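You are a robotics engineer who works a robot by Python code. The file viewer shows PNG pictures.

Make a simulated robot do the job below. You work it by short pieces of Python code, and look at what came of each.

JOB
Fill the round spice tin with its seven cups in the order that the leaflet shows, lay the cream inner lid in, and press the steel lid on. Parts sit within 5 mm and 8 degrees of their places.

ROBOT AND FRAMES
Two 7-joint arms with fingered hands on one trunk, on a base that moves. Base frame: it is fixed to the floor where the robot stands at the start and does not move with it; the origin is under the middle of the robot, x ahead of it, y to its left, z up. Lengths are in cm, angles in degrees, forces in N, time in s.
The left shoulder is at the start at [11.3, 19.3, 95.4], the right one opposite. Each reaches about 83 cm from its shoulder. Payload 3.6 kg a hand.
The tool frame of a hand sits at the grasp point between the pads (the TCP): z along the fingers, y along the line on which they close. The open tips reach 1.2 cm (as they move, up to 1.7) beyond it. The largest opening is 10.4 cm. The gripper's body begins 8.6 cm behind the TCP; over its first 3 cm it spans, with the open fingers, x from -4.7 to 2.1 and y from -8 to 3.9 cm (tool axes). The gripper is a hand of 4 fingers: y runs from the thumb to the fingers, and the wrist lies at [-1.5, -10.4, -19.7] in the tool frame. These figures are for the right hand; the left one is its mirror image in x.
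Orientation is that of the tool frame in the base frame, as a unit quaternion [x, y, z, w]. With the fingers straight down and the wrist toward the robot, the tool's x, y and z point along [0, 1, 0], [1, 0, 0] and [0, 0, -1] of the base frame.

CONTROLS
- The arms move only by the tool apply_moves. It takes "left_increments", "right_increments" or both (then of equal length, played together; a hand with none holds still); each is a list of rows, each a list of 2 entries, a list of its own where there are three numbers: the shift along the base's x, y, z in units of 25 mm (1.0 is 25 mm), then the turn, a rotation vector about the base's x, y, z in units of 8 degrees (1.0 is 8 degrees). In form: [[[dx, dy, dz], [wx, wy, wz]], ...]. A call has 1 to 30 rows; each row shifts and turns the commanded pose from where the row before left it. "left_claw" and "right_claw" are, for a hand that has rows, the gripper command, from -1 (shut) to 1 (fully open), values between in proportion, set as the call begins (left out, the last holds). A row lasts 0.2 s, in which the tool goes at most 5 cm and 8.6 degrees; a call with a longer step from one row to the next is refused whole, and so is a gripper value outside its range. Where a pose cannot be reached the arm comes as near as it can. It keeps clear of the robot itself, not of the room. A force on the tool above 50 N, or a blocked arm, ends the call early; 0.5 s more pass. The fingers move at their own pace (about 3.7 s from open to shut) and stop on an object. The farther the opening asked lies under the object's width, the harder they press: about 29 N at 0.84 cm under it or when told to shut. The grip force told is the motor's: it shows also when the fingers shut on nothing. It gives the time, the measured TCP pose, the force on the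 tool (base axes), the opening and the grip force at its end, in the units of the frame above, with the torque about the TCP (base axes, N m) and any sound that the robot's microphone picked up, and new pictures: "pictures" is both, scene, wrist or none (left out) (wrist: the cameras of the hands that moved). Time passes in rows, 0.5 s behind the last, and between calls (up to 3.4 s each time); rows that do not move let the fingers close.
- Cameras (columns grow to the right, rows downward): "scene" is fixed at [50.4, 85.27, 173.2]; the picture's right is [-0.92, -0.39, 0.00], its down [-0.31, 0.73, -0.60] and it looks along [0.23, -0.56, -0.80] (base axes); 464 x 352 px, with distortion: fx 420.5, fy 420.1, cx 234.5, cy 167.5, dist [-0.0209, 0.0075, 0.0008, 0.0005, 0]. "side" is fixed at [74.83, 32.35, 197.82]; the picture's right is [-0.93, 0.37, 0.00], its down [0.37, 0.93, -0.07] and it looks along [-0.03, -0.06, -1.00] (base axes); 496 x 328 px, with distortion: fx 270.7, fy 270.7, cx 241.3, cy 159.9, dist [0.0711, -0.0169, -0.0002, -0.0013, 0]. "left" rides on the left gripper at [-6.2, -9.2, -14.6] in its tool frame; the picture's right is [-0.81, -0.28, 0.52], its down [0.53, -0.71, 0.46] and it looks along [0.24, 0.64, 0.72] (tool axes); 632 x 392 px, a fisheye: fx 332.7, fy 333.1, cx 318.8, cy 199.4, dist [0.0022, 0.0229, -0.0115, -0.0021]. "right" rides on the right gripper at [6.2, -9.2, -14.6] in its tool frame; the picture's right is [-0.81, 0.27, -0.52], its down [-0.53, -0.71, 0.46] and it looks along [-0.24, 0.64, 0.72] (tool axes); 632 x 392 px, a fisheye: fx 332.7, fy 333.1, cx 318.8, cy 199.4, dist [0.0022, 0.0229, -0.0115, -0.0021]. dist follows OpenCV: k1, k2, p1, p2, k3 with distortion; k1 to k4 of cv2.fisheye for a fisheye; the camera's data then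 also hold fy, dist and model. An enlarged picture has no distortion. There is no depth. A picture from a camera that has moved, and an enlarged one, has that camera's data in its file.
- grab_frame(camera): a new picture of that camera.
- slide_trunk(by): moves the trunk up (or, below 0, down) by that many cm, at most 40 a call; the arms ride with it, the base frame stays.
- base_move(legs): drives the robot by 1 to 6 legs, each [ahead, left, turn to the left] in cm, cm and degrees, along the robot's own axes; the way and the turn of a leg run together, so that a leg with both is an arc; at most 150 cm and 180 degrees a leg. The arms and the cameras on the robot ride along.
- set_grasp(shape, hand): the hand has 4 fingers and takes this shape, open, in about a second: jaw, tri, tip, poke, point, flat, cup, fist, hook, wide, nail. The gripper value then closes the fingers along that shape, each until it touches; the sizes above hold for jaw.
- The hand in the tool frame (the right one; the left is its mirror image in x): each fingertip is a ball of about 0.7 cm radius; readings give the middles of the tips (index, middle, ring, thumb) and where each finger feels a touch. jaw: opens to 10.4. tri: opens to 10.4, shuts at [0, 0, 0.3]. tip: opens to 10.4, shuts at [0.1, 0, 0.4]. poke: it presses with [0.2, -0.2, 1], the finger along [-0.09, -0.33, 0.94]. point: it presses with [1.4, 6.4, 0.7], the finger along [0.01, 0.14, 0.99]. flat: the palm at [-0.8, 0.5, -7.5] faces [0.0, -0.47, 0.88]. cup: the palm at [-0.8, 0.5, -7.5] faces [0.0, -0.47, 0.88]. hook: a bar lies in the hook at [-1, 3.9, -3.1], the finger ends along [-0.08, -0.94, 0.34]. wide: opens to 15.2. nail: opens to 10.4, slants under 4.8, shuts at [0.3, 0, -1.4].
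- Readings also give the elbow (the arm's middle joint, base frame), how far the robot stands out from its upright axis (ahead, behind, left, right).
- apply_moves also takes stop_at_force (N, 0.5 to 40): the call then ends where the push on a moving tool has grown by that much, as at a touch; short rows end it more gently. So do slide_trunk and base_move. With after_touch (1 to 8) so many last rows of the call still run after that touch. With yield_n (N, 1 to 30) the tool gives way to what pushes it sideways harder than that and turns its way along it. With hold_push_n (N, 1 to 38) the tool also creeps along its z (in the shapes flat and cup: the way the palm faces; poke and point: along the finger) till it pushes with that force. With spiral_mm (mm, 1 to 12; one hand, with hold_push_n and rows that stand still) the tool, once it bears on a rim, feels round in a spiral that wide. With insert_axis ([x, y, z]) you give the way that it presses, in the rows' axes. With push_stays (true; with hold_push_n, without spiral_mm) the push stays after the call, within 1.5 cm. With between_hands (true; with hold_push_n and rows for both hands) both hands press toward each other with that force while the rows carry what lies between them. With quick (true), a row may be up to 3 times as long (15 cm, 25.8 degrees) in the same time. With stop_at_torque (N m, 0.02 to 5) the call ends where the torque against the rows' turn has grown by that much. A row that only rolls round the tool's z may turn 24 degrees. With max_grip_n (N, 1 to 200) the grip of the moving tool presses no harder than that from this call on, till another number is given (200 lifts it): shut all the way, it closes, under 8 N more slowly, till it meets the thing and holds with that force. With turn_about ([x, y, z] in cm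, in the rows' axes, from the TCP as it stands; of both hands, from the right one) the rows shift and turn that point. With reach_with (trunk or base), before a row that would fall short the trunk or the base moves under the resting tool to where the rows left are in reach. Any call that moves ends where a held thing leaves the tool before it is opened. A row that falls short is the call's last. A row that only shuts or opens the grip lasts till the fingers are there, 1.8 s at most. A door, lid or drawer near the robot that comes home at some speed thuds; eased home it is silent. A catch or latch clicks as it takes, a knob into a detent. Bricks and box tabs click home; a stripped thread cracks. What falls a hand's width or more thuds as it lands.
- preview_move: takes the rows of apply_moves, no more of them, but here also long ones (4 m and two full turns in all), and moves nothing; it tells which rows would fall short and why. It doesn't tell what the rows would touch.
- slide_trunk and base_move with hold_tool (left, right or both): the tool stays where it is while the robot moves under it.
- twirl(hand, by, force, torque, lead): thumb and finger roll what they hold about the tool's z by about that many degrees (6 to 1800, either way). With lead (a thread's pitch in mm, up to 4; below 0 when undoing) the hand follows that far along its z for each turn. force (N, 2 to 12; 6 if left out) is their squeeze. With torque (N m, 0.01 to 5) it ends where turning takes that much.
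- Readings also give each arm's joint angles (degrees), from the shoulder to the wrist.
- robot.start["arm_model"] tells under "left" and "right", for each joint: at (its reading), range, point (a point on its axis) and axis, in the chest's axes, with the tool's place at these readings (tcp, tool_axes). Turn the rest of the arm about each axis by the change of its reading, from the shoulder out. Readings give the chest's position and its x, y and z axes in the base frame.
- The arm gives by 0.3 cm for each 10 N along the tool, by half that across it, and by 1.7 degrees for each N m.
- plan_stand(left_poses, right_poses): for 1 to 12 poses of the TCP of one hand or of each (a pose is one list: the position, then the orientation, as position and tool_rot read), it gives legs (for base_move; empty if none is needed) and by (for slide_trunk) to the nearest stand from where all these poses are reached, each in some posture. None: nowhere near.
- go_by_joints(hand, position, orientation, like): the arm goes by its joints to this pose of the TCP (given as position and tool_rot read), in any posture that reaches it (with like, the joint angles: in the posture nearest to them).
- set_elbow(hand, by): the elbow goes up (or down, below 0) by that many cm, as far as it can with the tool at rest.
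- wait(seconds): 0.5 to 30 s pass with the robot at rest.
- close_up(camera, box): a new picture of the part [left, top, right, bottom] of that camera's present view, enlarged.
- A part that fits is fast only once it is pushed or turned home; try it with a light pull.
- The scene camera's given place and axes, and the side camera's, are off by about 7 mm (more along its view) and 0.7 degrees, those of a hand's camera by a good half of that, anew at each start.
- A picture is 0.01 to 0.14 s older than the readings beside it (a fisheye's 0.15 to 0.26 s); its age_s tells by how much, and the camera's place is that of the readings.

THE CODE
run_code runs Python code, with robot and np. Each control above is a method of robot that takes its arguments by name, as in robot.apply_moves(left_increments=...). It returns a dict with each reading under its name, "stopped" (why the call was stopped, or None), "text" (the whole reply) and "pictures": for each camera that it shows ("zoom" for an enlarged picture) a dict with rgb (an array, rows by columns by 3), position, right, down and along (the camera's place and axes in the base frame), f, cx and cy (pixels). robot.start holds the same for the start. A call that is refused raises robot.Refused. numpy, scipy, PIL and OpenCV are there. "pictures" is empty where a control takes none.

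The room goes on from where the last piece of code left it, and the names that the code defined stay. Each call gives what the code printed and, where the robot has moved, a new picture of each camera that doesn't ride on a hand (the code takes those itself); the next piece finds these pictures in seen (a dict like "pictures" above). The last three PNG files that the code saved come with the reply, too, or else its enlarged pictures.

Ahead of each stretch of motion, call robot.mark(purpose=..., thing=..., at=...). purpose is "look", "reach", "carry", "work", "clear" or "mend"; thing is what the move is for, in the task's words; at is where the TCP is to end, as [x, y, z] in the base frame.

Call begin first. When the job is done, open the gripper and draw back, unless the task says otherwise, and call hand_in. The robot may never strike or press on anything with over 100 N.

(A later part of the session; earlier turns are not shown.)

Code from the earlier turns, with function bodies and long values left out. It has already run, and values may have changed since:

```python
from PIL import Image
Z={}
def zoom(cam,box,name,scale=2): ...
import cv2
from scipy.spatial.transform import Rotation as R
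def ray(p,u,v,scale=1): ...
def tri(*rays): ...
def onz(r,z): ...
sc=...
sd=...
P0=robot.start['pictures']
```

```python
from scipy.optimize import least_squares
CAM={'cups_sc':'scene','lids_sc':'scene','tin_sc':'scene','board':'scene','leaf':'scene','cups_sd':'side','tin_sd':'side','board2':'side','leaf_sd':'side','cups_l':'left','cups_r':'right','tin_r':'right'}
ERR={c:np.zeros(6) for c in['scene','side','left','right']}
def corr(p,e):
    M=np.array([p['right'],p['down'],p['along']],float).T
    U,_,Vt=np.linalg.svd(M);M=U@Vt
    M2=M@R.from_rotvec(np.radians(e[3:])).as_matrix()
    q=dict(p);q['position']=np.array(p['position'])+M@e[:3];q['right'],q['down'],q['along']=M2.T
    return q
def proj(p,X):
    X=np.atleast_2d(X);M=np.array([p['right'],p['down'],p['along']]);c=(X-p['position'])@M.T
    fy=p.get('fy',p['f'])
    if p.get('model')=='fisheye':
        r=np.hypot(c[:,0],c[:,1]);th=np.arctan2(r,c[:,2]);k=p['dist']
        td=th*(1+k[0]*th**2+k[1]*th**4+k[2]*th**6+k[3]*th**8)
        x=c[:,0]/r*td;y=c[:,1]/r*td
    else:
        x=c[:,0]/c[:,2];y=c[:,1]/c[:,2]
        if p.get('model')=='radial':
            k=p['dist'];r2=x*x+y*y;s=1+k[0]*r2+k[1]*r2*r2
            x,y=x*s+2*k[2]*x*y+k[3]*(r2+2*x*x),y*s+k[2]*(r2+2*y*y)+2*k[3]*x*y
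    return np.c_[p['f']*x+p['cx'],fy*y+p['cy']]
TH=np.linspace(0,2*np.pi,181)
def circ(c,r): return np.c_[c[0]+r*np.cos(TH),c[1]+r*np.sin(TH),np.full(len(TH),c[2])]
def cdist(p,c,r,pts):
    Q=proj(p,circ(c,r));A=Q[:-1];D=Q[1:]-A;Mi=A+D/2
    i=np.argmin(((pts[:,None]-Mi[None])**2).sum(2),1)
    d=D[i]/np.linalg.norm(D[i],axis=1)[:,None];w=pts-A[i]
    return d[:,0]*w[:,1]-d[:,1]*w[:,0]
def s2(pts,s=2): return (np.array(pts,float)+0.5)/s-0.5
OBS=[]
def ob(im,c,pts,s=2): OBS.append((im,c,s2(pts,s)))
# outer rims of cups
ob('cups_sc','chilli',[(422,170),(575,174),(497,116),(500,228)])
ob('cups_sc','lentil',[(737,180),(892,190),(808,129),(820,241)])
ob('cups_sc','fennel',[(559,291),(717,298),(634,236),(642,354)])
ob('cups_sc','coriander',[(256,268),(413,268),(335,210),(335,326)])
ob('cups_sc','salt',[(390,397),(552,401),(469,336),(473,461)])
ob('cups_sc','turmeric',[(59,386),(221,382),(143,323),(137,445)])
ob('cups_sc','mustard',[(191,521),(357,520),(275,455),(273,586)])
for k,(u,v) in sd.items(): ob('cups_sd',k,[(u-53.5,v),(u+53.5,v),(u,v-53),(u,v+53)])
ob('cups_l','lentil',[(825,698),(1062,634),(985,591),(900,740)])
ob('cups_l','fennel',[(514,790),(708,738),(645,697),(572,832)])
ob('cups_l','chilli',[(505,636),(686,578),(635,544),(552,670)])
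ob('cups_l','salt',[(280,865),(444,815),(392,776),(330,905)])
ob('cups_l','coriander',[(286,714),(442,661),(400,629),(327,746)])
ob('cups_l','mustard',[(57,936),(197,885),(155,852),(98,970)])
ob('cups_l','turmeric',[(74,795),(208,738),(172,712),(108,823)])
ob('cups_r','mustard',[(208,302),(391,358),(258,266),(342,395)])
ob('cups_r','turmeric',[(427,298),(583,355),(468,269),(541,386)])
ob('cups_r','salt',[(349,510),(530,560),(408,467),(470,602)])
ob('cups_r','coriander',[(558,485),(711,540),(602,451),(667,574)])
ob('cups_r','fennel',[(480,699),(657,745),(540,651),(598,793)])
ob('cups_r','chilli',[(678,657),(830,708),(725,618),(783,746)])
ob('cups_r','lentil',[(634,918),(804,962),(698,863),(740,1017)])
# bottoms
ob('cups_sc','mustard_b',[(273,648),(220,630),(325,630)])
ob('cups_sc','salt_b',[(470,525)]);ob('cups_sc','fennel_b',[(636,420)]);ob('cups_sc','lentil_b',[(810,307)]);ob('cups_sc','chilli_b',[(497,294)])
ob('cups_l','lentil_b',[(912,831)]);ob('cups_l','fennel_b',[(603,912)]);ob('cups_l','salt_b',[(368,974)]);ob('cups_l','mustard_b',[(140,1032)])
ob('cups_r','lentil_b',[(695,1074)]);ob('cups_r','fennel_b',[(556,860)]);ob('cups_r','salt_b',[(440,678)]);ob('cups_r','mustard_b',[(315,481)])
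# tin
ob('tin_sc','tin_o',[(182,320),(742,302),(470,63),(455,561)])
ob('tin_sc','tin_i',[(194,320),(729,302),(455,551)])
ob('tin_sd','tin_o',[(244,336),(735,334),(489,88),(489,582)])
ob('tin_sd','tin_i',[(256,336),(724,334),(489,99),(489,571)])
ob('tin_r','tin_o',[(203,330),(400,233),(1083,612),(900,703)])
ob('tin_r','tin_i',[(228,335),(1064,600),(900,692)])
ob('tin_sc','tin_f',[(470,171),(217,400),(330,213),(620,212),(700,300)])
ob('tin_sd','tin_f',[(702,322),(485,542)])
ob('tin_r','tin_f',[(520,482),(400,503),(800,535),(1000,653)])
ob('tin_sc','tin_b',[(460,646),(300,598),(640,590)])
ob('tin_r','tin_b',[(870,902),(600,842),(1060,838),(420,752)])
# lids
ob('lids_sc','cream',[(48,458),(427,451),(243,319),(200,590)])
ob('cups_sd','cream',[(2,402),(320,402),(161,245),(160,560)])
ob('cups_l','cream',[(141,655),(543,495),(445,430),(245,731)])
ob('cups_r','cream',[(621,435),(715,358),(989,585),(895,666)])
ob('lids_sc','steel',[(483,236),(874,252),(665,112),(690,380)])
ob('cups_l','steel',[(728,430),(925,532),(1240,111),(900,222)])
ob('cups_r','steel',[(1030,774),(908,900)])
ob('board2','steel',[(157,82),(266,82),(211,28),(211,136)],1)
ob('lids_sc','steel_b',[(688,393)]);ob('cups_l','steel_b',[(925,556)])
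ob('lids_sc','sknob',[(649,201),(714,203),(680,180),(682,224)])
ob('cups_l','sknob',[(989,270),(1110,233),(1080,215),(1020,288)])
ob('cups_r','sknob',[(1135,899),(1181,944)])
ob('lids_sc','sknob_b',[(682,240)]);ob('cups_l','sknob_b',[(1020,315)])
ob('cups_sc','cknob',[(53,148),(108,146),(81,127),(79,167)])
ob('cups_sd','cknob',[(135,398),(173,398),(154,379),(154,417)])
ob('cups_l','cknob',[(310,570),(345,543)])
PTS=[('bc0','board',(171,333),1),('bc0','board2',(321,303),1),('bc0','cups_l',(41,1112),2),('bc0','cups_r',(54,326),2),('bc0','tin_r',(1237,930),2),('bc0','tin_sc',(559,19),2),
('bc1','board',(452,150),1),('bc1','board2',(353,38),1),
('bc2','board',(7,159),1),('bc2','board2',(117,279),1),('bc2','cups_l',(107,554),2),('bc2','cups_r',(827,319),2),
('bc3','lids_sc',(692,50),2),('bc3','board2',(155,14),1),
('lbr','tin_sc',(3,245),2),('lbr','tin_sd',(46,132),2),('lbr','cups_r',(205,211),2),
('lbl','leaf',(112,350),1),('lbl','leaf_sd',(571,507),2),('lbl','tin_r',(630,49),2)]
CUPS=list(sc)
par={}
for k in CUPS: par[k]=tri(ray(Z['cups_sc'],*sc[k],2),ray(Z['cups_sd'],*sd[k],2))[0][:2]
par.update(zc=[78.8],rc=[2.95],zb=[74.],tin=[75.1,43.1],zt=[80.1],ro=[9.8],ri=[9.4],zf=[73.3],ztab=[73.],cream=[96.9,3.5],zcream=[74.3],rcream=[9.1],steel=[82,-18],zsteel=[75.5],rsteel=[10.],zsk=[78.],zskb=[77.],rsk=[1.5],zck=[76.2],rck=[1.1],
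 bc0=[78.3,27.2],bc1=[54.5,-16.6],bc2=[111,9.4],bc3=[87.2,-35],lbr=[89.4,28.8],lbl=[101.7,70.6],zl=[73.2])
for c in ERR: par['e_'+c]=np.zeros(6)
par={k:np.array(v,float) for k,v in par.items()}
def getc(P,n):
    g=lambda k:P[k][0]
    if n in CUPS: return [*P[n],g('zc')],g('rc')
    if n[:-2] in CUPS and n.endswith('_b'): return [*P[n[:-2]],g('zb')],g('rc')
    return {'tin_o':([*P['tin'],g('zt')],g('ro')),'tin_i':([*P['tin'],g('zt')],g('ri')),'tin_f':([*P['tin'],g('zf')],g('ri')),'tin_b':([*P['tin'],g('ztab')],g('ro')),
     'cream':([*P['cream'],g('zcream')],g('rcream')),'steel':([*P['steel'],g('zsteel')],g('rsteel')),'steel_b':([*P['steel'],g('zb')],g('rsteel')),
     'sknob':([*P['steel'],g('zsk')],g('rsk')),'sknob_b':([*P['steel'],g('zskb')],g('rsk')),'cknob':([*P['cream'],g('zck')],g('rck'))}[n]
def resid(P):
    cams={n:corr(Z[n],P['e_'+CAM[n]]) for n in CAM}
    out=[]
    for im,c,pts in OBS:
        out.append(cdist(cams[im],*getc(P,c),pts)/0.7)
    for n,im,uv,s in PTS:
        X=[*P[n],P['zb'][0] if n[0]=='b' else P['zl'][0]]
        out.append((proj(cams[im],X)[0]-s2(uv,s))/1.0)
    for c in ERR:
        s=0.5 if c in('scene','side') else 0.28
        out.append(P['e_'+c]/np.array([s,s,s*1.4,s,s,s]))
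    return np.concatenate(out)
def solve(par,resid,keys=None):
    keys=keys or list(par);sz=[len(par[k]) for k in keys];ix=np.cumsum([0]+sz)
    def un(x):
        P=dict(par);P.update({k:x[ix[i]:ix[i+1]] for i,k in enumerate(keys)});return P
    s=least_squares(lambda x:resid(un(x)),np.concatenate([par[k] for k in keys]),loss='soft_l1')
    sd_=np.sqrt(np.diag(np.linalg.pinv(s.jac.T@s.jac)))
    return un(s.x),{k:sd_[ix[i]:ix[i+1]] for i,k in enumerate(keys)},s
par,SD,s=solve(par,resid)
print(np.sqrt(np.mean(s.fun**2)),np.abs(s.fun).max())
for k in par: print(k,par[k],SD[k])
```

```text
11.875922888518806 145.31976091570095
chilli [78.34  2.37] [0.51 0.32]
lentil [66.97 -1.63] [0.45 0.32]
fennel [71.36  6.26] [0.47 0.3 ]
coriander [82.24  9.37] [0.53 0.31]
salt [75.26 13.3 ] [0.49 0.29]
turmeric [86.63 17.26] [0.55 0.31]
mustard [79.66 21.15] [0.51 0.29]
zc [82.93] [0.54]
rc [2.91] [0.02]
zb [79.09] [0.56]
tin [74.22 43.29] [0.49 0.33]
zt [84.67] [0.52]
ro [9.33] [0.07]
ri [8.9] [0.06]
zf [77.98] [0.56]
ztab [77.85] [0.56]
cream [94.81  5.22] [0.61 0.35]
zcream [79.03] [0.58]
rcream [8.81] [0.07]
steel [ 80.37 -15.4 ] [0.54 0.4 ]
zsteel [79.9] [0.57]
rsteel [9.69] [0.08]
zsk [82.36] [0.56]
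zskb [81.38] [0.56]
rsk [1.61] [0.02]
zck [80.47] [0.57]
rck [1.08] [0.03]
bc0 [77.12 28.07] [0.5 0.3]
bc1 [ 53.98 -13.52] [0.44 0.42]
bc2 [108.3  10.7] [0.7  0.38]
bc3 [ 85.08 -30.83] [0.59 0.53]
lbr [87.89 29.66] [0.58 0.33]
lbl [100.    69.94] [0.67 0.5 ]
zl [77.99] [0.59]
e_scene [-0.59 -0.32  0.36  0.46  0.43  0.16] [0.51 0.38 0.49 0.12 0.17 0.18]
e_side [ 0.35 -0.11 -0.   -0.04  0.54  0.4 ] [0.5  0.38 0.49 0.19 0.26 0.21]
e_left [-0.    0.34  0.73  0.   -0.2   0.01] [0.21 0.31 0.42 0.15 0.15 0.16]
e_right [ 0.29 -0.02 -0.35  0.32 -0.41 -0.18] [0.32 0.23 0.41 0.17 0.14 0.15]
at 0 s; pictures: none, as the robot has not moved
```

```python
def report(P,thr=1.2):
    cams={n:corr(Z[n],P['e_'+CAM[n]]) for n in CAM}
    for im,c,pts in OBS:
        r=cdist(cams[im],*getc(P,c),pts)
        if np.abs(r).max()>thr: print(im,c,r if len(r)<8 else (len(r),r.std(),np.abs(r).max()))
    for n,im,uv,s in PTS:
        X=[*P[n],P['zb'][0] if n[0]=='b' else P['zl'][0]]
        print(n,im,proj(cams[im],X)[0]-s2(uv,s))
report(par)
```

```text
cups_sd turmeric [ 0.39 -1.32 -0.75 -0.4 ]
cups_r mustard [ 0.31 -1.34  0.16 -0.07]
cups_sc mustard_b [-0.94 -1.02 -2.45]
tin_sc tin_o [-0.51 -0.01 -0.3  -1.49]
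tin_r tin_o [-0.26 -0.27  1.24 -0.01]
tin_sc tin_b [-0.94  0.48  1.35]
tin_r tin_b [ 2.43 -1.27 -1.31  0.27]
cups_r steel [-0.11 -1.88]
cups_l steel_b [2.76]
bc0 board [ 1.13 -1.19]
bc0 board2 [-0.08  0.31]
bc0 cups_l [-0.01 -1.28]
bc0 cups_r [-0.47 -3.75]
bc0 tin_r [-0.18 -3.7 ]
bc0 tin_sc [ 2.86 -3.54]
bc1 board [ 0.04 -1.46]
bc1 board2 [0.59 0.77]
bc2 board [ 1.47 -2.34]
bc2 board2 [ 0.2 -0.4]
bc2 cups_l [-0.35 -1.78]
bc2 cups_r [-0.92 -3.1 ]
bc3 lids_sc [-0.03 -1.5 ]
bc3 board2 [0.88 0.81]
lbr tin_sc [ 145.32 -137.23]
lbr tin_sd [-1.12  1.01]
lbr cups_r [-0.96 -0.3 ]
lbl leaf [0.29 2.18]
lbl leaf_sd [0.06 0.72]
lbl tin_r [0.27 0.51]
at 0 s; pictures: none, as the robot has not moved
```

```python
PTS=[p for p in PTS if not(p[0]=='lbr' and p[1]=='tin_sc')]
par['zbo']=np.array([78.8])
def resid(P):
    cams={n:corr(Z[n],P['e_'+CAM[n]]) for n in CAM}
    out=[]
    for im,c,pts in OBS:
        out.append(cdist(cams[im],*getc(P,c),pts)/0.7)
    for n,im,uv,s in PTS:
        X=[*P[n],P['zbo'][0] if n[0]=='b' else P['zl'][0]]
        out.append((proj(cams[im],X)[0]-s2(uv,s))/1.0)
    for c in ERR:
        s=0.5 if c in('scene','side') else 0.28
        out.append(P['e_'+c]/np.array([s,s,s*1.4,s,s,s]))
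    return np.concatenate(out)
def report(P,thr=1.2):
    cams={n:corr(Z[n],P['e_'+CAM[n]]) for n in CAM}
    for im,c,pts in OBS:
        r=cdist(cams[im],*getc(P,c),pts)
        if np.abs(r).max()>thr: print(im,c,r if len(r)<8 else (len(r),r.std(),np.abs(r).max()))
    for n,im,uv,s in PTS:
        X=[*P[n],P['zbo'][0] if n[0]=='b' else P['zl'][0]]
        print(n,im,proj(cams[im],X)[0]-s2(uv,s))
par,SD,s=solve(par,resid)
print(np.sqrt(np.mean(s.fun**2)),np.abs(s.fun).max())
for k in par: print(k,par[k],SD[k])
report(par)
C=lambda n:corr(Z[n],par['e_'+CAM[n]])
# spice level
for im,k,pt in [('cups_l','lentil',(975,637)),('cups_l','fennel',(645,736)),('cups_l','salt',(390,809)),('cups_sc','salt',(470,366)),('cups_sc','mustard',(274,485)),('cups_sc','chilli',(497,148))]:
    f=lambda z:cdist(C(im),[*par[k],z[0]],par['rc'][0]-0.1,s2([pt]))
    print(k,'depth',par['zc'][0]-least_squares(f,[81.5]).x)
S=corr(P0['side'],par['e_side'])
for uv in [(528,89),(584,629),(272,105),(300,520)]: print(onz(ray(S,*uv,2),par['ztab'][0]))
print('leaf TR',*tri(ray(C('leaf'),227,11),ray(C('leaf_sd'),281,72,2)))
```

```text
0.7635550821777893 4.507315814710853
chilli [78.29  2.33] [0.51 0.32]
lentil [66.92 -1.67] [0.45 0.32]
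fennel [71.3   6.22] [0.47 0.3 ]
coriander [82.19  9.33] [0.53 0.31]
salt [75.21 13.26] [0.49 0.29]
turmeric [86.57 17.21] [0.55 0.3 ]
mustard [79.6 21.1] [0.51 0.29]
zc [82.94] [0.53]
rc [2.91] [0.02]
zb [79.15] [0.56]
tin [74.19 43.24] [0.49 0.32]
zt [84.67] [0.52]
ro [9.32] [0.07]
ri [8.89] [0.06]
zf [77.99] [0.56]
ztab [77.85] [0.56]
cream [94.76  5.16] [0.61 0.34]
zcream [79.03] [0.57]
rcream [8.81] [0.07]
steel [ 80.31 -15.44] [0.54 0.4 ]
zsteel [79.92] [0.57]
rsteel [9.69] [0.08]
zsk [82.38] [0.55]
zskb [81.4] [0.56]
rsk [1.61] [0.02]
zck [80.45] [0.56]
rck [1.08] [0.03]
bc0 [77.26 28.08] [0.5 0.3]
bc1 [ 53.89 -13.85] [0.43 0.39]
bc2 [108.54  10.59] [0.7  0.37]
bc3 [ 85.11 -31.26] [0.59 0.51]
lbr [87.74 29.51] [0.58 0.32]
lbl [99.9  69.77] [0.68 0.5 ]
zl [78.09] [0.58]
e_scene [-0.62 -0.38  0.37  0.45  0.48  0.15] [0.51 0.38 0.49 0.12 0.17 0.18]
e_side [ 0.41 -0.02  0.04  0.03  0.51  0.42] [0.52 0.37 0.5  0.18 0.26 0.21]
e_left [-0.02  0.28  0.72 -0.05 -0.13  0.02] [0.21 0.29 0.42 0.15 0.14 0.16]
e_right [ 0.31  0.01 -0.34  0.31 -0.41 -0.17] [0.31 0.23 0.41 0.16 0.14 0.15]
zbo [78.65] [0.56]
cups_sd turmeric [ 0.43 -1.4  -0.79 -0.39]
cups_r mustard [ 0.12 -1.27  0.06 -0.06]
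cups_sc mustard_b [-0.55 -0.64 -2.23]
tin_sc tin_o [-0.42  0.03 -0.29 -1.4 ]
tin_r tin_o [-0.33 -0.24  1.31 -0.04]
tin_sc tin_b [-0.8   0.61  1.49]
tin_r tin_b [ 2.4  -1.32 -1.27  0.21]
cups_r steel [-0.17 -1.84]
cups_l steel_b [3.16]
bc0 board [-0.46  0.82]
bc0 board2 [-0.82  1.13]
bc0 cups_l [0.62 0.94]
bc0 cups_r [ 0.01 -0.01]
bc0 tin_r [ 0.25 -0.22]
bc0 tin_sc [ 0.42 -0.48]
bc1 board [ 0.08 -0.39]
bc1 board2 [0.16 0.33]
bc2 board [ 0.18 -1.04]
bc2 board2 [-0.68  0.15]
bc2 cups_l [0.42 0.04]
bc2 cups_r [-1.1 -0.2]
bc3 lids_sc [-0.01 -0.47]
bc3 board2 [0.36 0.34]
lbr tin_sd [-0.5  -0.48]
lbr cups_r [-0.53 -0.16]
lbl leaf [0.89 1.31]
lbl leaf_sd [0.07 0.45]
lbl tin_r [ 0.53 -0.16]
lentil depth [1.61]
fennel depth [1.59]
salt depth [1.46]
salt depth [1.55]
mustard depth [1.64]
chilli depth [1.6]
[ 41.05 -19.58  77.85]
[75.24 93.12 77.85]
[ 95.64 -37.18  77.85]
[122.39  49.78  77.85]
leaf TR [102.44  25.12 103.73] [0.02, 0.02]
at 0 s; pictures: none, as the robot has not moved
```

```python
zoom('scene',[355,135,455,205],'hand_l')
zoom('scene',[380,15,464,85],'hand_r')
zoom('side',[310,110,400,170],'hand_ls')
```

```text
hand_l (354, 464, 3) 1934.1 -555.1 166.1
hand_r (354, 464, 3) 2096.9 -708.4 767.8
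hand_ls (324, 496, 3) 1470.8 -360.6 269.5
at 0 s; pictures: hand_l.png, hand_r.png, hand_ls.png
```

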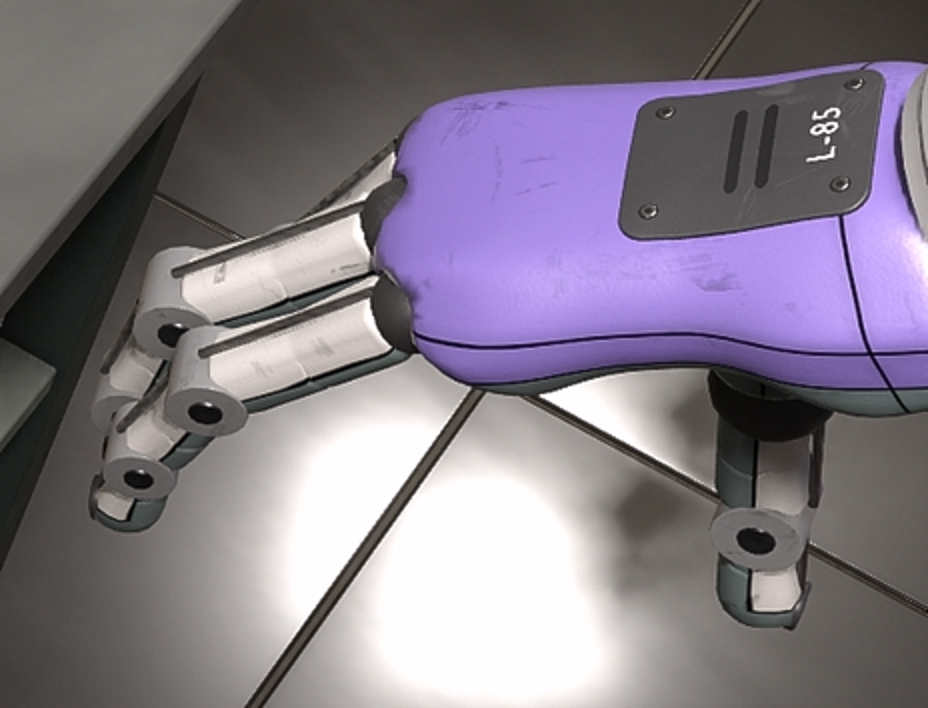

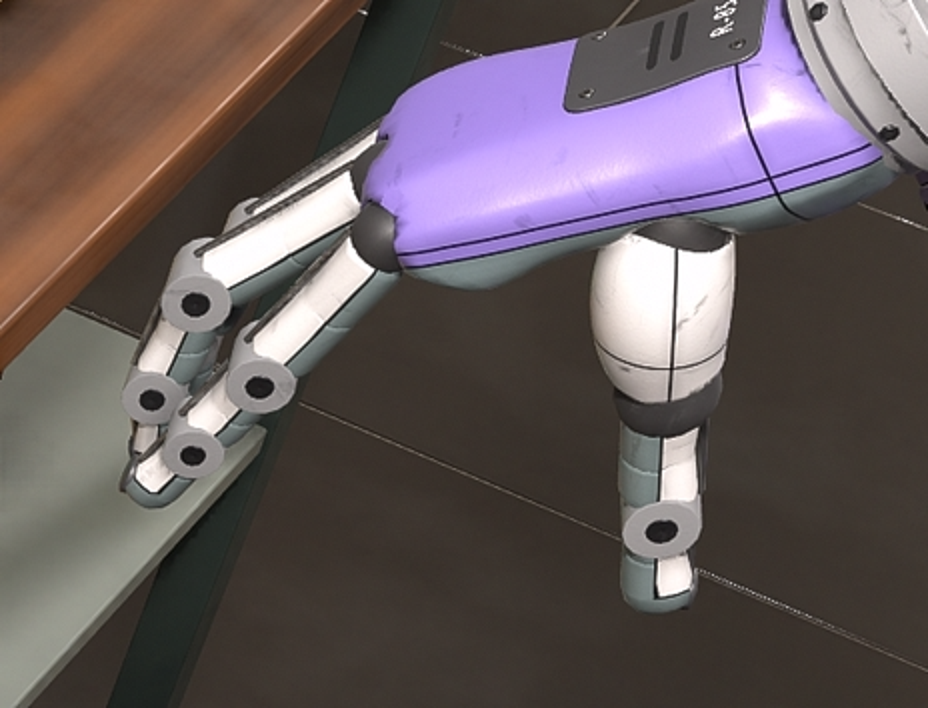

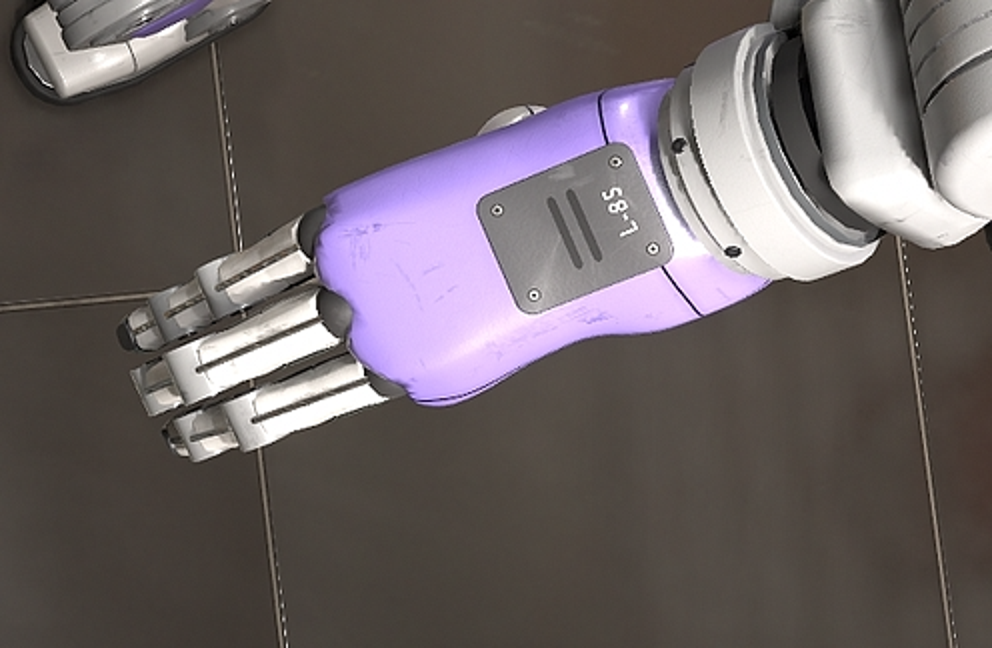

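```python
zoom('scene',[0,90,200,310],'leaf',2)
BR=np.array([*par['lbr'],par['zl'][0]]);BL=np.array([*par['lbl'],par['zl'][0]]);TR=tri(ray(C('leaf'),227,11),ray(C('leaf_sd'),281,72,2))[0];TL=TR+BL-BR
W=np.linalg.norm(BR-BL);H=np.linalg.norm(TR-BR);print(W,H,np.degrees(np.arctan2(*(BL-BR)[1::-1])))
src=proj(C('leaf'),np.array([TL,TR,BR,BL])).astype(np.float32);k=22
Hm=cv2.getPerspectiveTransform(src,np.float32([[0,0],[W*k,0],[W*k,H*k],[0,H*k]]))
Image.fromarray(cv2.warpPerspective(Z['leaf']['rgb'],Hm,(int(W*k),int(H*k)),flags=cv2.INTER_CUBIC)).save('leafrect.png')
A0=-16.9;nv=np.array([np.cos(np.radians(A0)),np.sin(np.radians(A0)),0]);tv=np.array([-nv[1],nv[0],0])
print('toes',onz(ray(S,600,178,2),2),onz(ray(S,620,230,2),2),'knee',onz(ray(S,594,135,2),40))
for z in(130,140,150,160): print(z,'shelf n',onz(ray(S,290,400,2),z)@nv,'tray',onz(ray(S,362,530,2),z)@nv,onz(ray(S,362,530,2),z)@tv)
Rdown=R.from_matrix(np.array([[0,1,0],[1,0,0],[0,0,-1]]).T)
def Ry(yaw): return R.from_euler('z',yaw,degrees=True)*Rdown
def pose(p,yaw): return [*map(float,p),*map(float,Ry(yaw).as_quat())]
T=np.array([*par['tin'],82.])
def slot(a): return T+6*np.array([np.cos(np.radians(A0+a)),np.sin(np.radians(A0+a)),0])
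poses=[pose(slot(0),A0+90),pose(slot(180),A0+90),pose(slot(60),A0-30),pose(slot(-120),A0-30),pose(slot(120),A0+30),pose(slot(120)+[0,0,10],A0+30),
 pose([*par['lentil'],83],16),pose([*par['turmeric'],83],16),pose([*par['cream'],80],16),pose([*par['steel'],82],0)]
r=robot.plan_stand(right_poses=poses);print(r['text'])
```

```text
leaf (354, 464, 3) 671.8 393.9 124.9
42.062409523076774 29.88299339609341 73.19291569400038
toes [  8.13 -11.81   2.  ] [8.86 8.73 2.  ] knee [ 17.67 -15.79  40.  ]
130 shelf n 85.22801690561741 tray 77.61999714118717 71.90299303477798
140 shelf n 81.7684487277204 tray 75.28286059247385 69.07228672471498
150 shelf n 78.30888054982339 tray 72.94572404376053 66.241580414652
160 shelf n 74.84931237192636 tray 70.60858749504722 63.41087410458902
legs: [[30.0, 37.5, 0.0]]
by: 0.0
at 0 s; pictures: scene, side, leaf.png, leafrect.png
```

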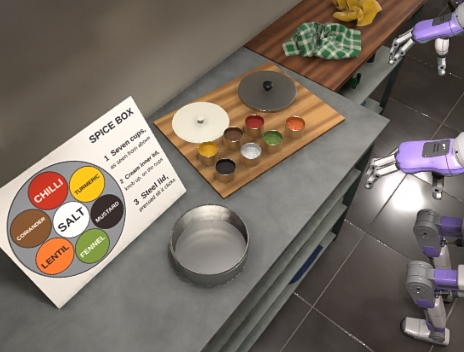

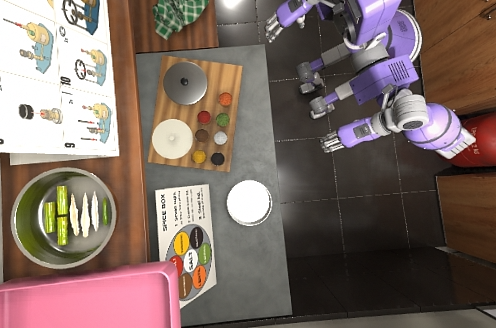

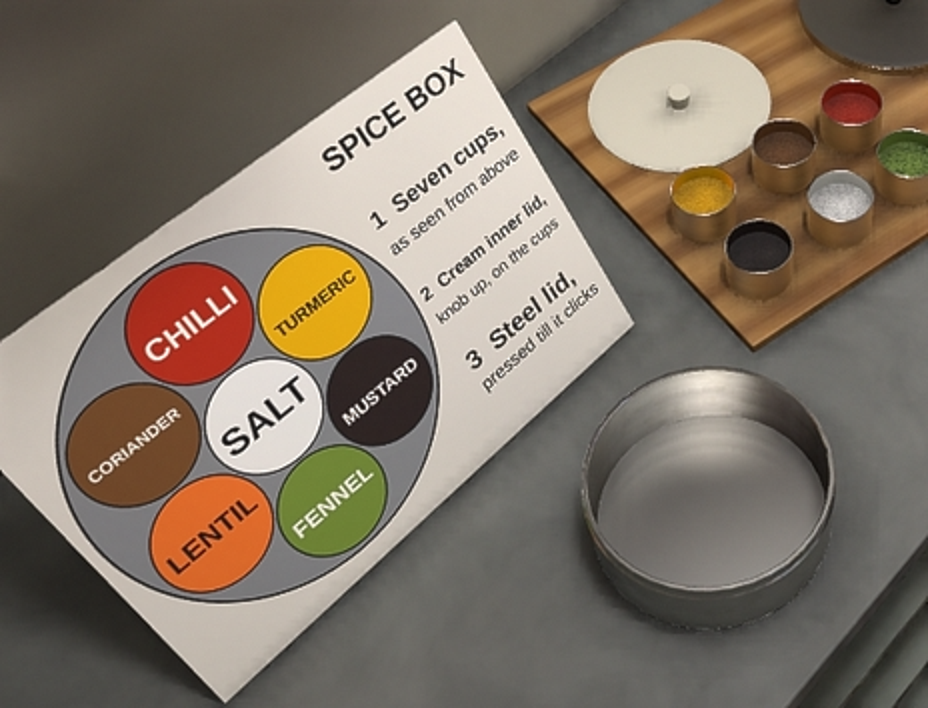

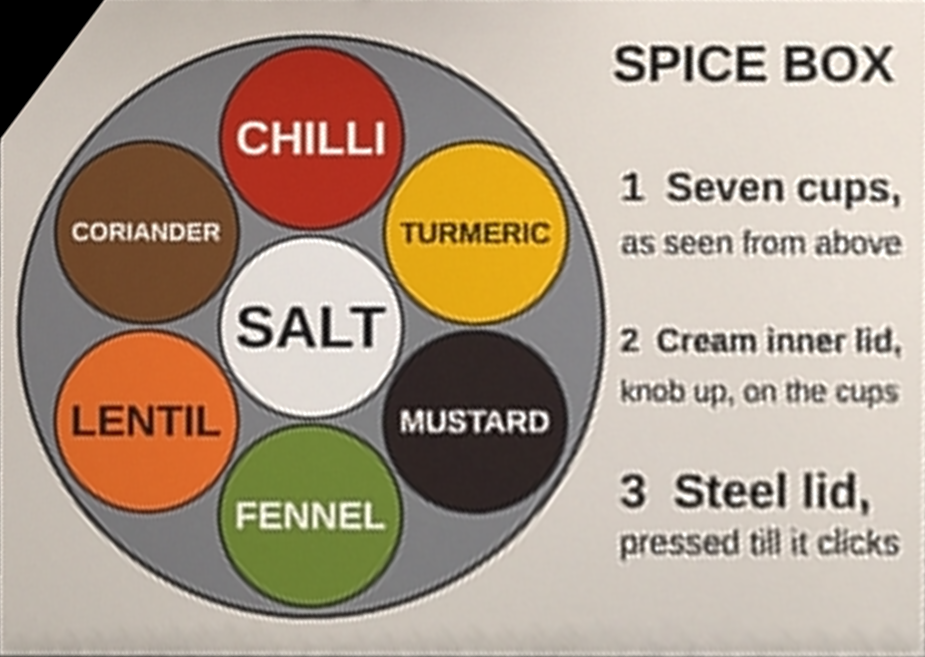

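```python
AM=robot.start['arm_model']['right']
AX=np.array(AM['axis']);PT=np.array(AM['point']);Q0=np.array(AM['at']);RG=np.array(AM['range'])
def rot(a,t):
    a=a/np.linalg.norm(a);K=np.array([[0,-a[2],a[1]],[a[2],0,-a[0]],[-a[1],a[0],0]]);return np.eye(3)+np.sin(t)*K+(1-np.cos(t))*K@K
def fk(q):
    M=np.eye(3);t=np.zeros(3);pts=[]
    for i in range(7):
        pts.append(M@PT[i]+t)
        Ri=rot(AX[i],np.radians(q[i]-Q0[i]));t=M@(PT[i]-Ri@PT[i])+t;M=M@Ri
    return M@np.array(AM['tcp'])+t,M@np.array(AM['tool_axes']).T,pts
CH=np.array(robot.start['chest axes']).T;CP=np.array(robot.start['chest position'])
p,M,pts=fk(Q0);print(CH@p+CP,CH@M,CH@pts[3]+CP)
def ik(p,M,q0):
    def f(q):
        a,b,_=fk(q);return np.r_[a-p,20*R.from_matrix(b@M.T).as_rotvec(),0.15*((q-RG.mean(1))/(np.ptp(RG,axis=1)/2))**3]
    s=least_squares(f,np.clip(q0,RG[:,0]+1,RG[:,1]-1),bounds=(RG[:,0],RG[:,1]),max_nfev=40,x_scale=30);return s.x,np.linalg.norm(s.fun[:6])
import time
def evalstand(n,t,h,dz=0,show=False):
    B=n*nv+t*tv;Rb=R.from_euler('z',h,degrees=True).as_matrix();cp=B+Rb@CP+[0,0,dz];ch=Rb@CH;out=[]
    for ps in poses:
        q,e=ik(ch.T@(np.array(ps[:3])-cp),ch.T@R.from_quat(ps[3:]).as_matrix(),Q0)
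        m=np.minimum(q-RG[:,0],RG[:,1]-q);out.append((int(m.min()),int(m.argmin())) if e<.3 else 'X')
        if show: print(q.round(),(ch@fk(q)[2][3]+cp).round())
    return out
t0=time.time()
for n,t,h in [(18,45,0),(22,50,-17),(22,50,0),(26,50,-8),(22,56,-17),(22,42,-5)]:
    print(n,t,h,evalstand(n,t,h))
print(time.time()-t0)
evalstand(22,50,-10,0,True)
```

```text
[ 41.45  -7.62 107.79] [[ 0.  1.  0.]
 [ 1. -0. -0.]
 [-0.  0. -1.]] [ 32.77 -34.07 112.95]
18 45 0 ['X', (13, 3), (10, 5), (9, 5), (22, 3), (15, 0), 'X', (27, 3), (0, 6), 'X']
22 50 -17 ['X', (13, 3), (2, 1), (10, 0), (16, 1), (13, 0), 'X', (28, 6), (0, 6), 'X']
22 50 0 [(2, 6), (0, 3), (9, 5), (8, 3), (9, 3), (12, 0), 'X', (17, 3), (0, 6), 'X']
26 50 -8 [(8, 6), (1, 3), (8, 1), (9, 0), (13, 3), (10, 0), 'X', (13, 3), (4, 6), 'X']
22 56 -17 ['X', (5, 3), (11, 5), (8, 3), (10, 3), (15, 0), 'X', (18, 6), 'X', 'X']
22 42 -5 [(3, 6), (17, 3), (1, 1), (9, 5), (15, 1), (12, 0), (0, 6), (23, 3), (11, 6), (0, 6)]
2.5349090099334717
[ 130.   27.  -77.  116.  -90.   65. -172.] [70.  4. 96.]
[ 131.   22.  -76.  136.  -99.   69. -146.] [72.  7. 96.]
[157. -13. -96.  99. -87. 105. -35.] [ 72.  26. 108.]
[160.  -2. -92. 128. -79. 105. -17.] [ 71.  20. 111.]
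[ 148.   -0.  -87.  127. -110.   91.  -74.] [ 73.  18. 105.]
[156.   2. -74. 119. -96.  96. -84.] [ 71.  18. 110.]
[ 170.  109. -102.  134.  -87.   82. -172.] [33. -9. 90.]
[ 127.   58.  -72.  120. -105.   74. -143.] [58. -7. 95.]
[ 137.   59.  -91.   91.  -91.   57. -172.] [57. -7. 97.]
[ 170.   89. -119.   99.  -95.   63. -172.] [ 41. -11.  96.]
at 0 s; pictures: none, as the robot has not moved
```

```python
seeds=[np.array([60,30,-30,90,-90,60,-60.]),np.array([90,40,-60,100,-90,80,-90.])]
def evalstand(n,t,h,dz=0,show=False):
    B=n*nv+t*tv;Rb=R.from_euler('z',h,degrees=True).as_matrix();fr=1-dz/35.2
    cp=B+Rb@np.array([9.94*fr,0,96.7+dz]);ch=Rb@R.from_euler('y',40.3*fr,degrees=True).as_matrix();out=[]
    for ps in poses:
        q,e=ik(ch.T@(np.array(ps[:3])-cp),ch.T@R.from_quat(ps[3:]).as_matrix(),seeds[0])
        m=np.minimum(q-RG[:,0],RG[:,1]-q);out.append((int(m.min()),int(m.argmin())) if e<.3 else 'X')
        if show: print(q.round(),(ch@fk(q)[2][3]+cp).round())
    return out
for dz in (15,25,32):
  for n,t,h in [(26,45,-17),(26,45,0),(30,45,-17),(30,50,-8),(26,38,-17)]:
    print(dz,n,t,h,evalstand(n,t,h,dz))
evalstand(28,45,-17,25,True)
```

```text
15 26 45 -17 [(4, 6), (0, 6), 'X', (0, 1), (5, 1), (6, 1), (9, 3), (31, 3), (9, 6), (0, 6)]
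15 26 45 0 [(15, 6), (11, 3), (6, 1), (11, 1), (20, 5), (20, 1), (4, 3), (18, 3), (16, 6), 'X']
15 30 45 -17 [(1, 6), (0, 6), 'X', (0, 5), (2, 1), (1, 1), (2, 3), (22, 3), (19, 6), (2, 6)]
15 30 50 -8 [(19, 6), (3, 3), (2, 1), (6, 1), (10, 5), (12, 3), (7, 3), (13, 3), (11, 6), 'X']
15 26 38 -17 [(1, 6), (0, 6), 'X', 'X', 'X', 'X', (3, 3), (34, 4), (21, 6), (17, 6)]
25 26 45 -17 ['X', (26, 6), 'X', (4, 1), (8, 4), (9, 1), (14, 6), (26, 4), 'X', 'X']
25 26 45 0 [(19, 6), (19, 4), (8, 1), (14, 1), (10, 4), (21, 5), (12, 4), (18, 4), (16, 6), (0, 6)]
25 30 45 -17 [(8, 6), (23, 4), 'X', (1, 1), (7, 1), (5, 1), (17, 3), (20, 4), (15, 6), (2, 6)]
25 30 50 -8 [(18, 6), (15, 4), (4, 1), (10, 1), (10, 4), (18, 3), (20, 4), (18, 4), (11, 6), 'X']
25 26 38 -17 ['X', (14, 1), 'X', (0, 1), (0, 1), (0, 1), (18, 3), (25, 4), (7, 6), (20, 6)]
32 26 45 -17 [(0, 2), (20, 6), 'X', (9, 5), (3, 4), (11, 1), (21, 6), (24, 4), 'X', 'X']
32 26 45 0 [(10, 2), (16, 4), (5, 1), (16, 1), (7, 4), (7, 4), (17, 4), (13, 4), (0, 6), 'X']
32 30 45 -17 [(0, 6), (21, 4), 'X', (5, 1), (1, 4), (6, 4), (18, 4), (15, 4), 'X', (0, 6)]
32 30 50 -8 [(16, 2), (12, 4), (8, 1), (11, 5), (1, 4), (5, 4), (17, 4), (13, 4), (0, 6), (2, 2)]
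32 26 38 -17 ['X', (12, 1), 'X', (0, 1), (0, 1), (0, 1), (15, 4), (23, 4), 'X', (16, 6)]
[ 104.   -5. -131.   89.  -93.   12. -172.] [ 70.  11. 120.]
[  84.    4. -114.  110. -137.   41. -145.] [ 67.   7. 111.]
[  58.  -23.  -92.   74. -164.  110.  -61.] [ 62.  23. 102.]
[  86.  -20. -119.  101. -123.  105.  -22.] [ 69.  20. 112.]
[  77.  -14. -112.   99. -154.   82.  -83.] [ 67.  17. 108.]
[  93.  -16. -104.  109. -138.   87.  -80.] [ 70.  17. 116.]
[  55.   84.  -81.  124. -133.   27. -155.] [ 34. -16. 117.]
[  82.   36. -100.  102. -141.   47. -127.] [ 59.  -7. 112.]
[  87.   31. -108.   68. -102.   25. -167.] [ 61.  -6. 113.]
[  94.   64. -117.   84.  -95.   19. -172.] [ 46. -15. 118.]
at 0 s; pictures: none, as the robot has not moved
```

```python
def ik(p,M,q0):
    def f(q):
        a,b,_=fk(q);m=np.minimum(q-RG[:,0],RG[:,1]-q);m[5]=min(m[5],abs(q[5])+10)
        return np.r_[a-p,20*R.from_matrix(b@M.T).as_rotvec(),0.6*np.exp(-m/20)]
    s=least_squares(f,np.clip(q0,RG[:,0]+1,RG[:,1]-1),bounds=(RG[:,0],RG[:,1]),max_nfev=40,x_scale=30);return s.x,np.linalg.norm(s.fun[:6])
poses=[pose(slot(0),A0+85),pose(slot(180),A0+90),pose(slot(60),A0-25),pose(slot(60)+[0,0,9],A0-25),pose(slot(-120)+[0,0,9],A0-25),pose(slot(120)+[0,0,9],A0+30),
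 pose([*par['lentil'],83],-20),pose([*par['chilli'],83],5),pose([*par['turmeric'],83],16),pose([*par['cream'],80],-10),pose([*par['steel'],82],-35)]
for dz in (14,22):
  for n,t,h in [(26,55,0),(26,55,12),(26,48,12),(24,60,0),(28,60,-10),(22,52,5)]:
    print(dz,n,t,h,evalstand(n,t,h,dz))
```

```text
14 26 55 0 [(13, 3), 'X', (19, 1), (21, 5), 'X', (0, 3), (6, 3), (19, 3), (16, 3), (38, 4), (26, 6)]
14 26 55 12 [(4, 3), 'X', (16, 3), (13, 3), 'X', 'X', (0, 1), 'X', (11, 3), (36, 3), (17, 6)]
14 26 48 12 [(12, 3), 'X', (21, 1), (21, 5), (4, 3), (6, 3), 'X', (9, 3), (9, 3), (31, 4), (29, 6)]
14 24 60 0 [(6, 6), 'X', (16, 3), (14, 3), 'X', 'X', (6, 6), 'X', (16, 6), (29, 6), (16, 6)]
14 28 60 -10 [(12, 3), 'X', (15, 1), (17, 3), 'X', 'X', (9, 6), (21, 1), (19, 3), (34, 6), (31, 6)]
14 22 52 5 [(14, 6), (1, 3), (23, 5), (22, 5), (2, 3), (5, 3), (7, 3), (7, 6), (22, 3), (40, 4), (29, 6)]
22 26 55 0 [(21, 6), (7, 3), (20, 5), (20, 1), (2, 3), (5, 3), (15, 3), (28, 3), (27, 3), (31, 4), (38, 4)]
22 26 55 12 [(16, 3), (0, 3), (20, 5), (19, 3), 'X', 'X', (7, 1), (26, 3), (21, 3), (29, 4), (37, 2)]
22 26 48 12 [(23, 3), (8, 3), (21, 5), (22, 1), (8, 3), (11, 3), (5, 3), (18, 3), (20, 3), (22, 4), (23, 4)]
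22 24 60 0 [(12, 2), (5, 3), (21, 5), (19, 3), 'X', 'X', (25, 3), (34, 6), (24, 6), (33, 6), (26, 6)]
22 28 60 -10 [(17, 2), (5, 3), (17, 1), (17, 1), 'X', (0, 3), (22, 3), (28, 6), (28, 6), (37, 6), (30, 6)]
22 22 52 5 [(18, 6), (12, 3), (22, 5), (24, 5), (7, 3), (10, 3), (15, 3), (31, 3), (31, 4), (34, 4), (38, 4)]
at 0 s; pictures: none, as the robot has not moved
```

```python
for dz in (16,22):
  for n,t,h in [(18,52,5),(15,52,5),(15,50,12),(12,50,8),(16,48,0),(18,56,0),(12,44,10)]:
    print(dz,n,t,h,evalstand(n,t,h,dz))
evalstand(16,50,5,20,True)
```

```text
16 18 52 5 [(3, 6), (9, 3), (23, 5), (24, 5), (6, 3), (10, 3), (14, 3), (26, 6), (27, 6), (35, 6), (31, 6)]
16 15 52 5 ['X', (15, 3), (24, 5), (24, 5), (10, 3), (14, 3), (19, 3), (18, 6), (22, 6), (29, 6), (33, 6)]
16 15 50 12 ['X', (12, 3), (24, 5), (23, 5), (8, 3), (12, 3), (16, 3), (24, 6), (25, 6), (33, 6), (29, 6)]
16 12 50 8 ['X', (16, 6), (25, 5), (24, 5), (15, 3), (19, 3), (22, 3), (16, 6), (20, 6), (25, 6), (31, 6)]
16 16 48 0 ['X', (22, 3), (18, 1), (19, 1), (20, 3), (24, 3), (14, 3), (21, 6), (30, 6), (36, 6), (42, 4)]
16 18 56 0 ['X', (9, 3), (24, 5), (24, 5), (3, 3), (7, 3), (21, 3), (7, 6), (19, 6), (27, 6), (26, 6)]
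16 12 44 10 ['X', (20, 6), (24, 5), (23, 5), (23, 5), (29, 3), (15, 3), (33, 6), (29, 6), (35, 6), (44, 4)]
22 18 52 5 [(7, 6), (19, 3), (23, 5), (24, 5), (11, 3), (15, 3), (18, 4), (31, 6), (30, 6), (36, 6), (40, 6)]
22 15 52 5 ['X', (21, 6), (25, 5), (25, 5), (15, 3), (19, 3), (20, 4), (13, 6), (25, 6), (26, 6), (32, 6)]
22 15 50 12 ['X', (21, 3), (24, 5), (24, 5), (13, 3), (17, 3), (18, 4), (31, 6), (29, 6), (33, 6), (39, 6)]
22 12 50 8 ['X', (18, 6), (26, 5), (25, 5), (20, 3), (24, 3), (20, 4), (13, 6), (22, 6), (18, 6), (31, 6)]
22 16 48 0 ['X', (23, 6), (18, 1), (19, 1), (24, 5), (28, 3), (14, 4), (26, 6), (31, 6), (33, 6), (40, 4)]
22 18 56 0 ['X', (18, 3), (24, 5), (25, 5), (8, 3), (11, 3), (23, 4), (5, 6), (22, 6), (25, 6), (27, 6)]
22 12 44 10 ['X', (21, 6), (25, 1), (24, 5), (24, 5), (33, 4), (13, 4), (30, 6), (31, 6), (31, 6), (40, 4)]
[ 119.   34. -134.  102.  -95.   14. -172.] [ 66.  11. 120.]
[ 106.   40. -119.  123. -128.   32. -148.] [ 65.   9. 114.]
[ 108.    4. -118.   94. -115.   91.  -38.] [ 69.  28. 115.]
[ 123.    5. -117.   99. -102.   90.  -39.] [ 68.  27. 123.]
[ 130.   15. -122.  128. -103.   91.  -22.] [ 67.  21. 126.]
[ 116.   22. -109.  125. -130.   78.  -76.] [ 68.  18. 120.]
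[  98.  110. -111.  124. -143.   40. -114.] [ 32.  -6. 116.]
[  -7.  100.   -9.  105. -117.   21. -141.] [ 45.  -6. 119.]
[  98.   68. -102.  100. -121.   37. -142.] [ 54.  -2. 113.]
[  92.   59.  -97.   69. -116.   36. -137.] [ 58.   1. 111.]
[  38.   84.  -41.   77. -120.   40. -132.] [ 44.  -6. 112.]
at 0 s; pictures: none, as the robot has not moved
```

```python
robot.mark(purpose='reach',thing='chilli cup',at=[78.3,2.3,82.7])
r=robot.slide_trunk(by=22,hold_tool='both');print(r['text'])
r=robot.set_grasp(shape='tip',hand='right');print(r['text'])
zoom('scene',[380,15,464,85],'hand_r')
g=robot.grab_frame(camera='right')['pictures']['right'];Image.fromarray(g['rgb']).resize((1264,784),Image.BICUBIC).save('r.png')
```

```text
t: 3.8
left_position: [39.15, 31.66, 110.08]
left_tool_rot: [0.708, 0.707, -0.001, -0.001]
left_contact_force: [0.3, 0.7, -0.2]
left_wrist_torque: [0.01, 0.0, -0.03]
left_gripper_width: 10.36
left_gripper_force: 0.1
left_shape: jaw
left_fingertips: [[-0.56, 5.85, 0.34], [1.11, 5.87, 0.43], [2.76, 5.95, -0.03], [0.07, -5.85, 0.14]]
left_joint angles: [47.3, 83.6, 15.1, 134.1, 83.7, -92.3, 42.1]
left_elbow: [10.52, 50.32, 115.07]
right_position: [41.3, -7.75, 107.76]
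right_tool_rot: [0.707, 0.707, 0.0, 0.0]
right_contact_force: [0.2, 0.5, 0.1]
right_wrist_torque: [0.0, 0.0, 0.01]
right_gripper_width: 10.42
right_gripper_force: 0.0
right_shape: jaw
right_fingertips: [[0.59, 5.71, 0.37], [-1.15, 5.92, 0.45], [-2.75, 5.91, -0.03], [0.0, -5.93, 0.17]]
right_joint angles: [135.0, 41.9, -82.6, 136.0, -104.8, 96.3, -87.7]
right_elbow: [30.58, -37.71, 124.87]
trunk travel left (down, up): [-40.4, 13.2]
robot x, y, heading: [0.16, 0.04, 0.1]
stands out: [48.9, 26.0, 57.4, 44.4]
chest position: [5.29, -0.01, 117.93]
chest axes: [[0.8822, 0.0, -0.4708], [0.0, 1.0, 0.0], [0.4708, 0.0, 0.8822]]
t: 4.7
left_position: [39.16, 31.68, 110.13]
left_tool_rot: [0.708, 0.707, 0.0, -0.001]
left_contact_force: [-0.2, -0.1, -0.4]
left_wrist_torque: [0.0, 0.0, 0.01]
left_gripper_width: 10.36
left_gripper_force: 0.1
left_shape: jaw
left_fingertips: [[-0.56, 5.85, 0.34], [1.11, 5.87, 0.43], [2.76, 5.95, -0.03], [0.07, -5.85, 0.14]]
left_joint angles: [47.4, 83.6, 15.2, 134.0, 83.8, -92.3, 42.1]
left_elbow: [10.51, 50.33, 115.44]
right_position: [41.31, -7.74, 107.81]
right_tool_rot: [0.707, 0.707, 0.0, 0.0]
right_contact_force: [0.1, 0.6, 0.5]
right_wrist_torque: [0.0, -0.01, 0.0]
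right_gripper_width: 10.33
right_gripper_force: 0.0
right_shape: tip
right_fingertips: [[0.09, 5.8, 0.26], [-0.9, -0.26, -4.27], [-2.48, -0.67, -4.98], [0.0, -5.93, 0.17]]
right_joint angles: [135.1, 41.9, -82.6, 136.0, -104.8, 96.3, -87.7]
right_elbow: [31.06, -38.01, 124.63]
trunk travel left (down, up): [-40.4, 13.2]
robot x, y, heading: [0.16, 0.04, 0.1]
stands out: [48.0, 26.0, 57.4, 44.4]
chest position: [5.29, -0.01, 117.93]
chest axes: [[0.8822, 0.0, -0.4709], [0.0, 1.0, 0.0], [0.4709, 0.0, 0.8822]]
hand_r (354, 464, 3) 2096.9 -708.4 767.8
at 5 s; pictures: scene, side, hand_r.png, r.png
```

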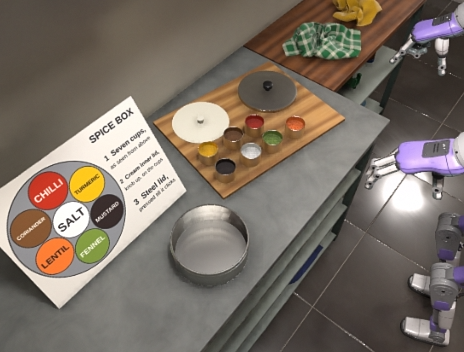

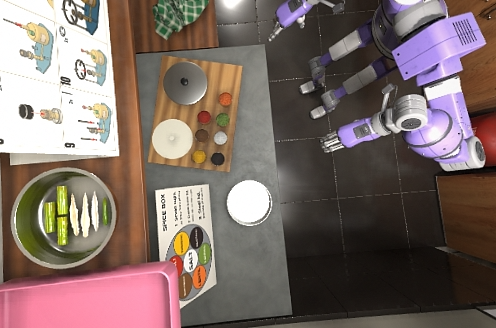

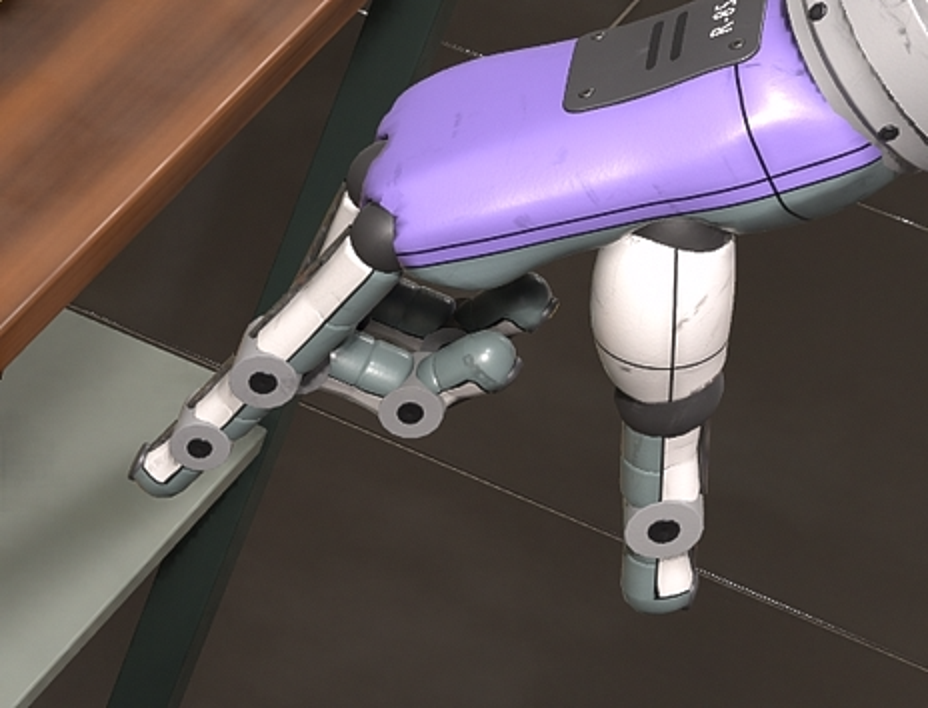

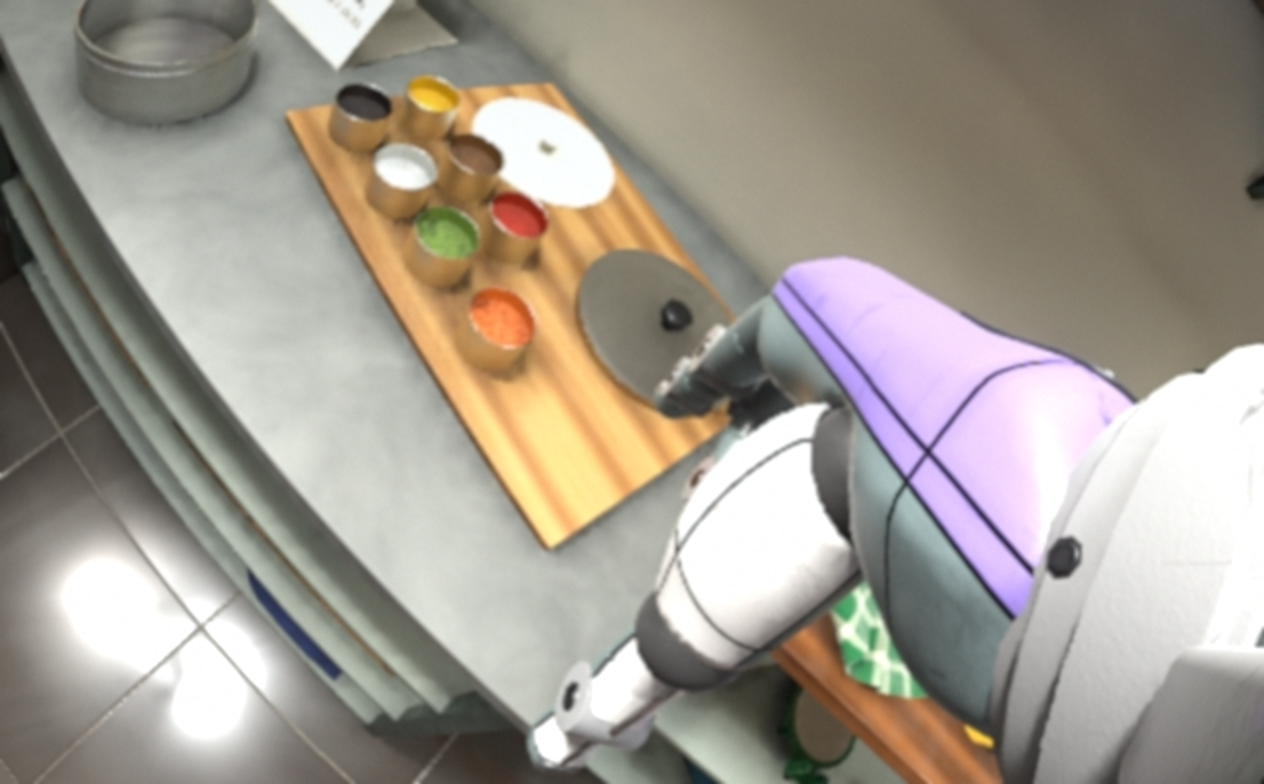

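```python
def tool(r,h='right'): return np.array(r[h+'_position'],float),R.from_quat(r[h+'_tool_rot'])
p,Rt=tool(r)
cam=corr(Z['hand_r'],par['e_scene'])
tips=Rt.apply(r['right_fingertips'])+p
print((proj(cam,tips)+.5)*2-.5)
def onx(uv,x):
    o,d=ray(cam,*uv,2);o=Rt.inv().apply(o-p);d=Rt.inv().apply(d);return o+d*(x-o[0])/d[0]
for n,uv,x in [('itip',(163,468),0.09),('iDIP',(199,447),0.95),('iPIP',(262,382),1.3),('mtip',(487,360),-0.9),('mDIP',(409,412),-0.3),('rtip',(527,298),-2.48),('ttip',(659,578),0),('tIP',(664,530),0.9)]: print(n,onx(uv,x))
print('px/cm',2*cam['f']/((p-cam['position'])@cam['along']))
B=20*nv+50*tv;print(B)
```

```text
[[149.78 460.22]
 [473.69 342.58]
 [510.68 283.59]
 [644.62 574.72]]
itip [0.09 5.44 0.39]
iDIP [ 0.95  4.86 -1.04]
iPIP [ 1.3   4.06 -3.42]
mtip [-0.9 -0.7 -3.9]
mDIP [-0.3   0.54 -2.46]
rtip [-2.48 -1.14 -4.71]
ttip [ 0.   -6.26  0.16]
tIP [ 0.9  -5.72 -1.78]
px/cm 41.11480878802849
[33.67 42.03  0.  ]
at 5 s; pictures: none, as the robot has not moved
```

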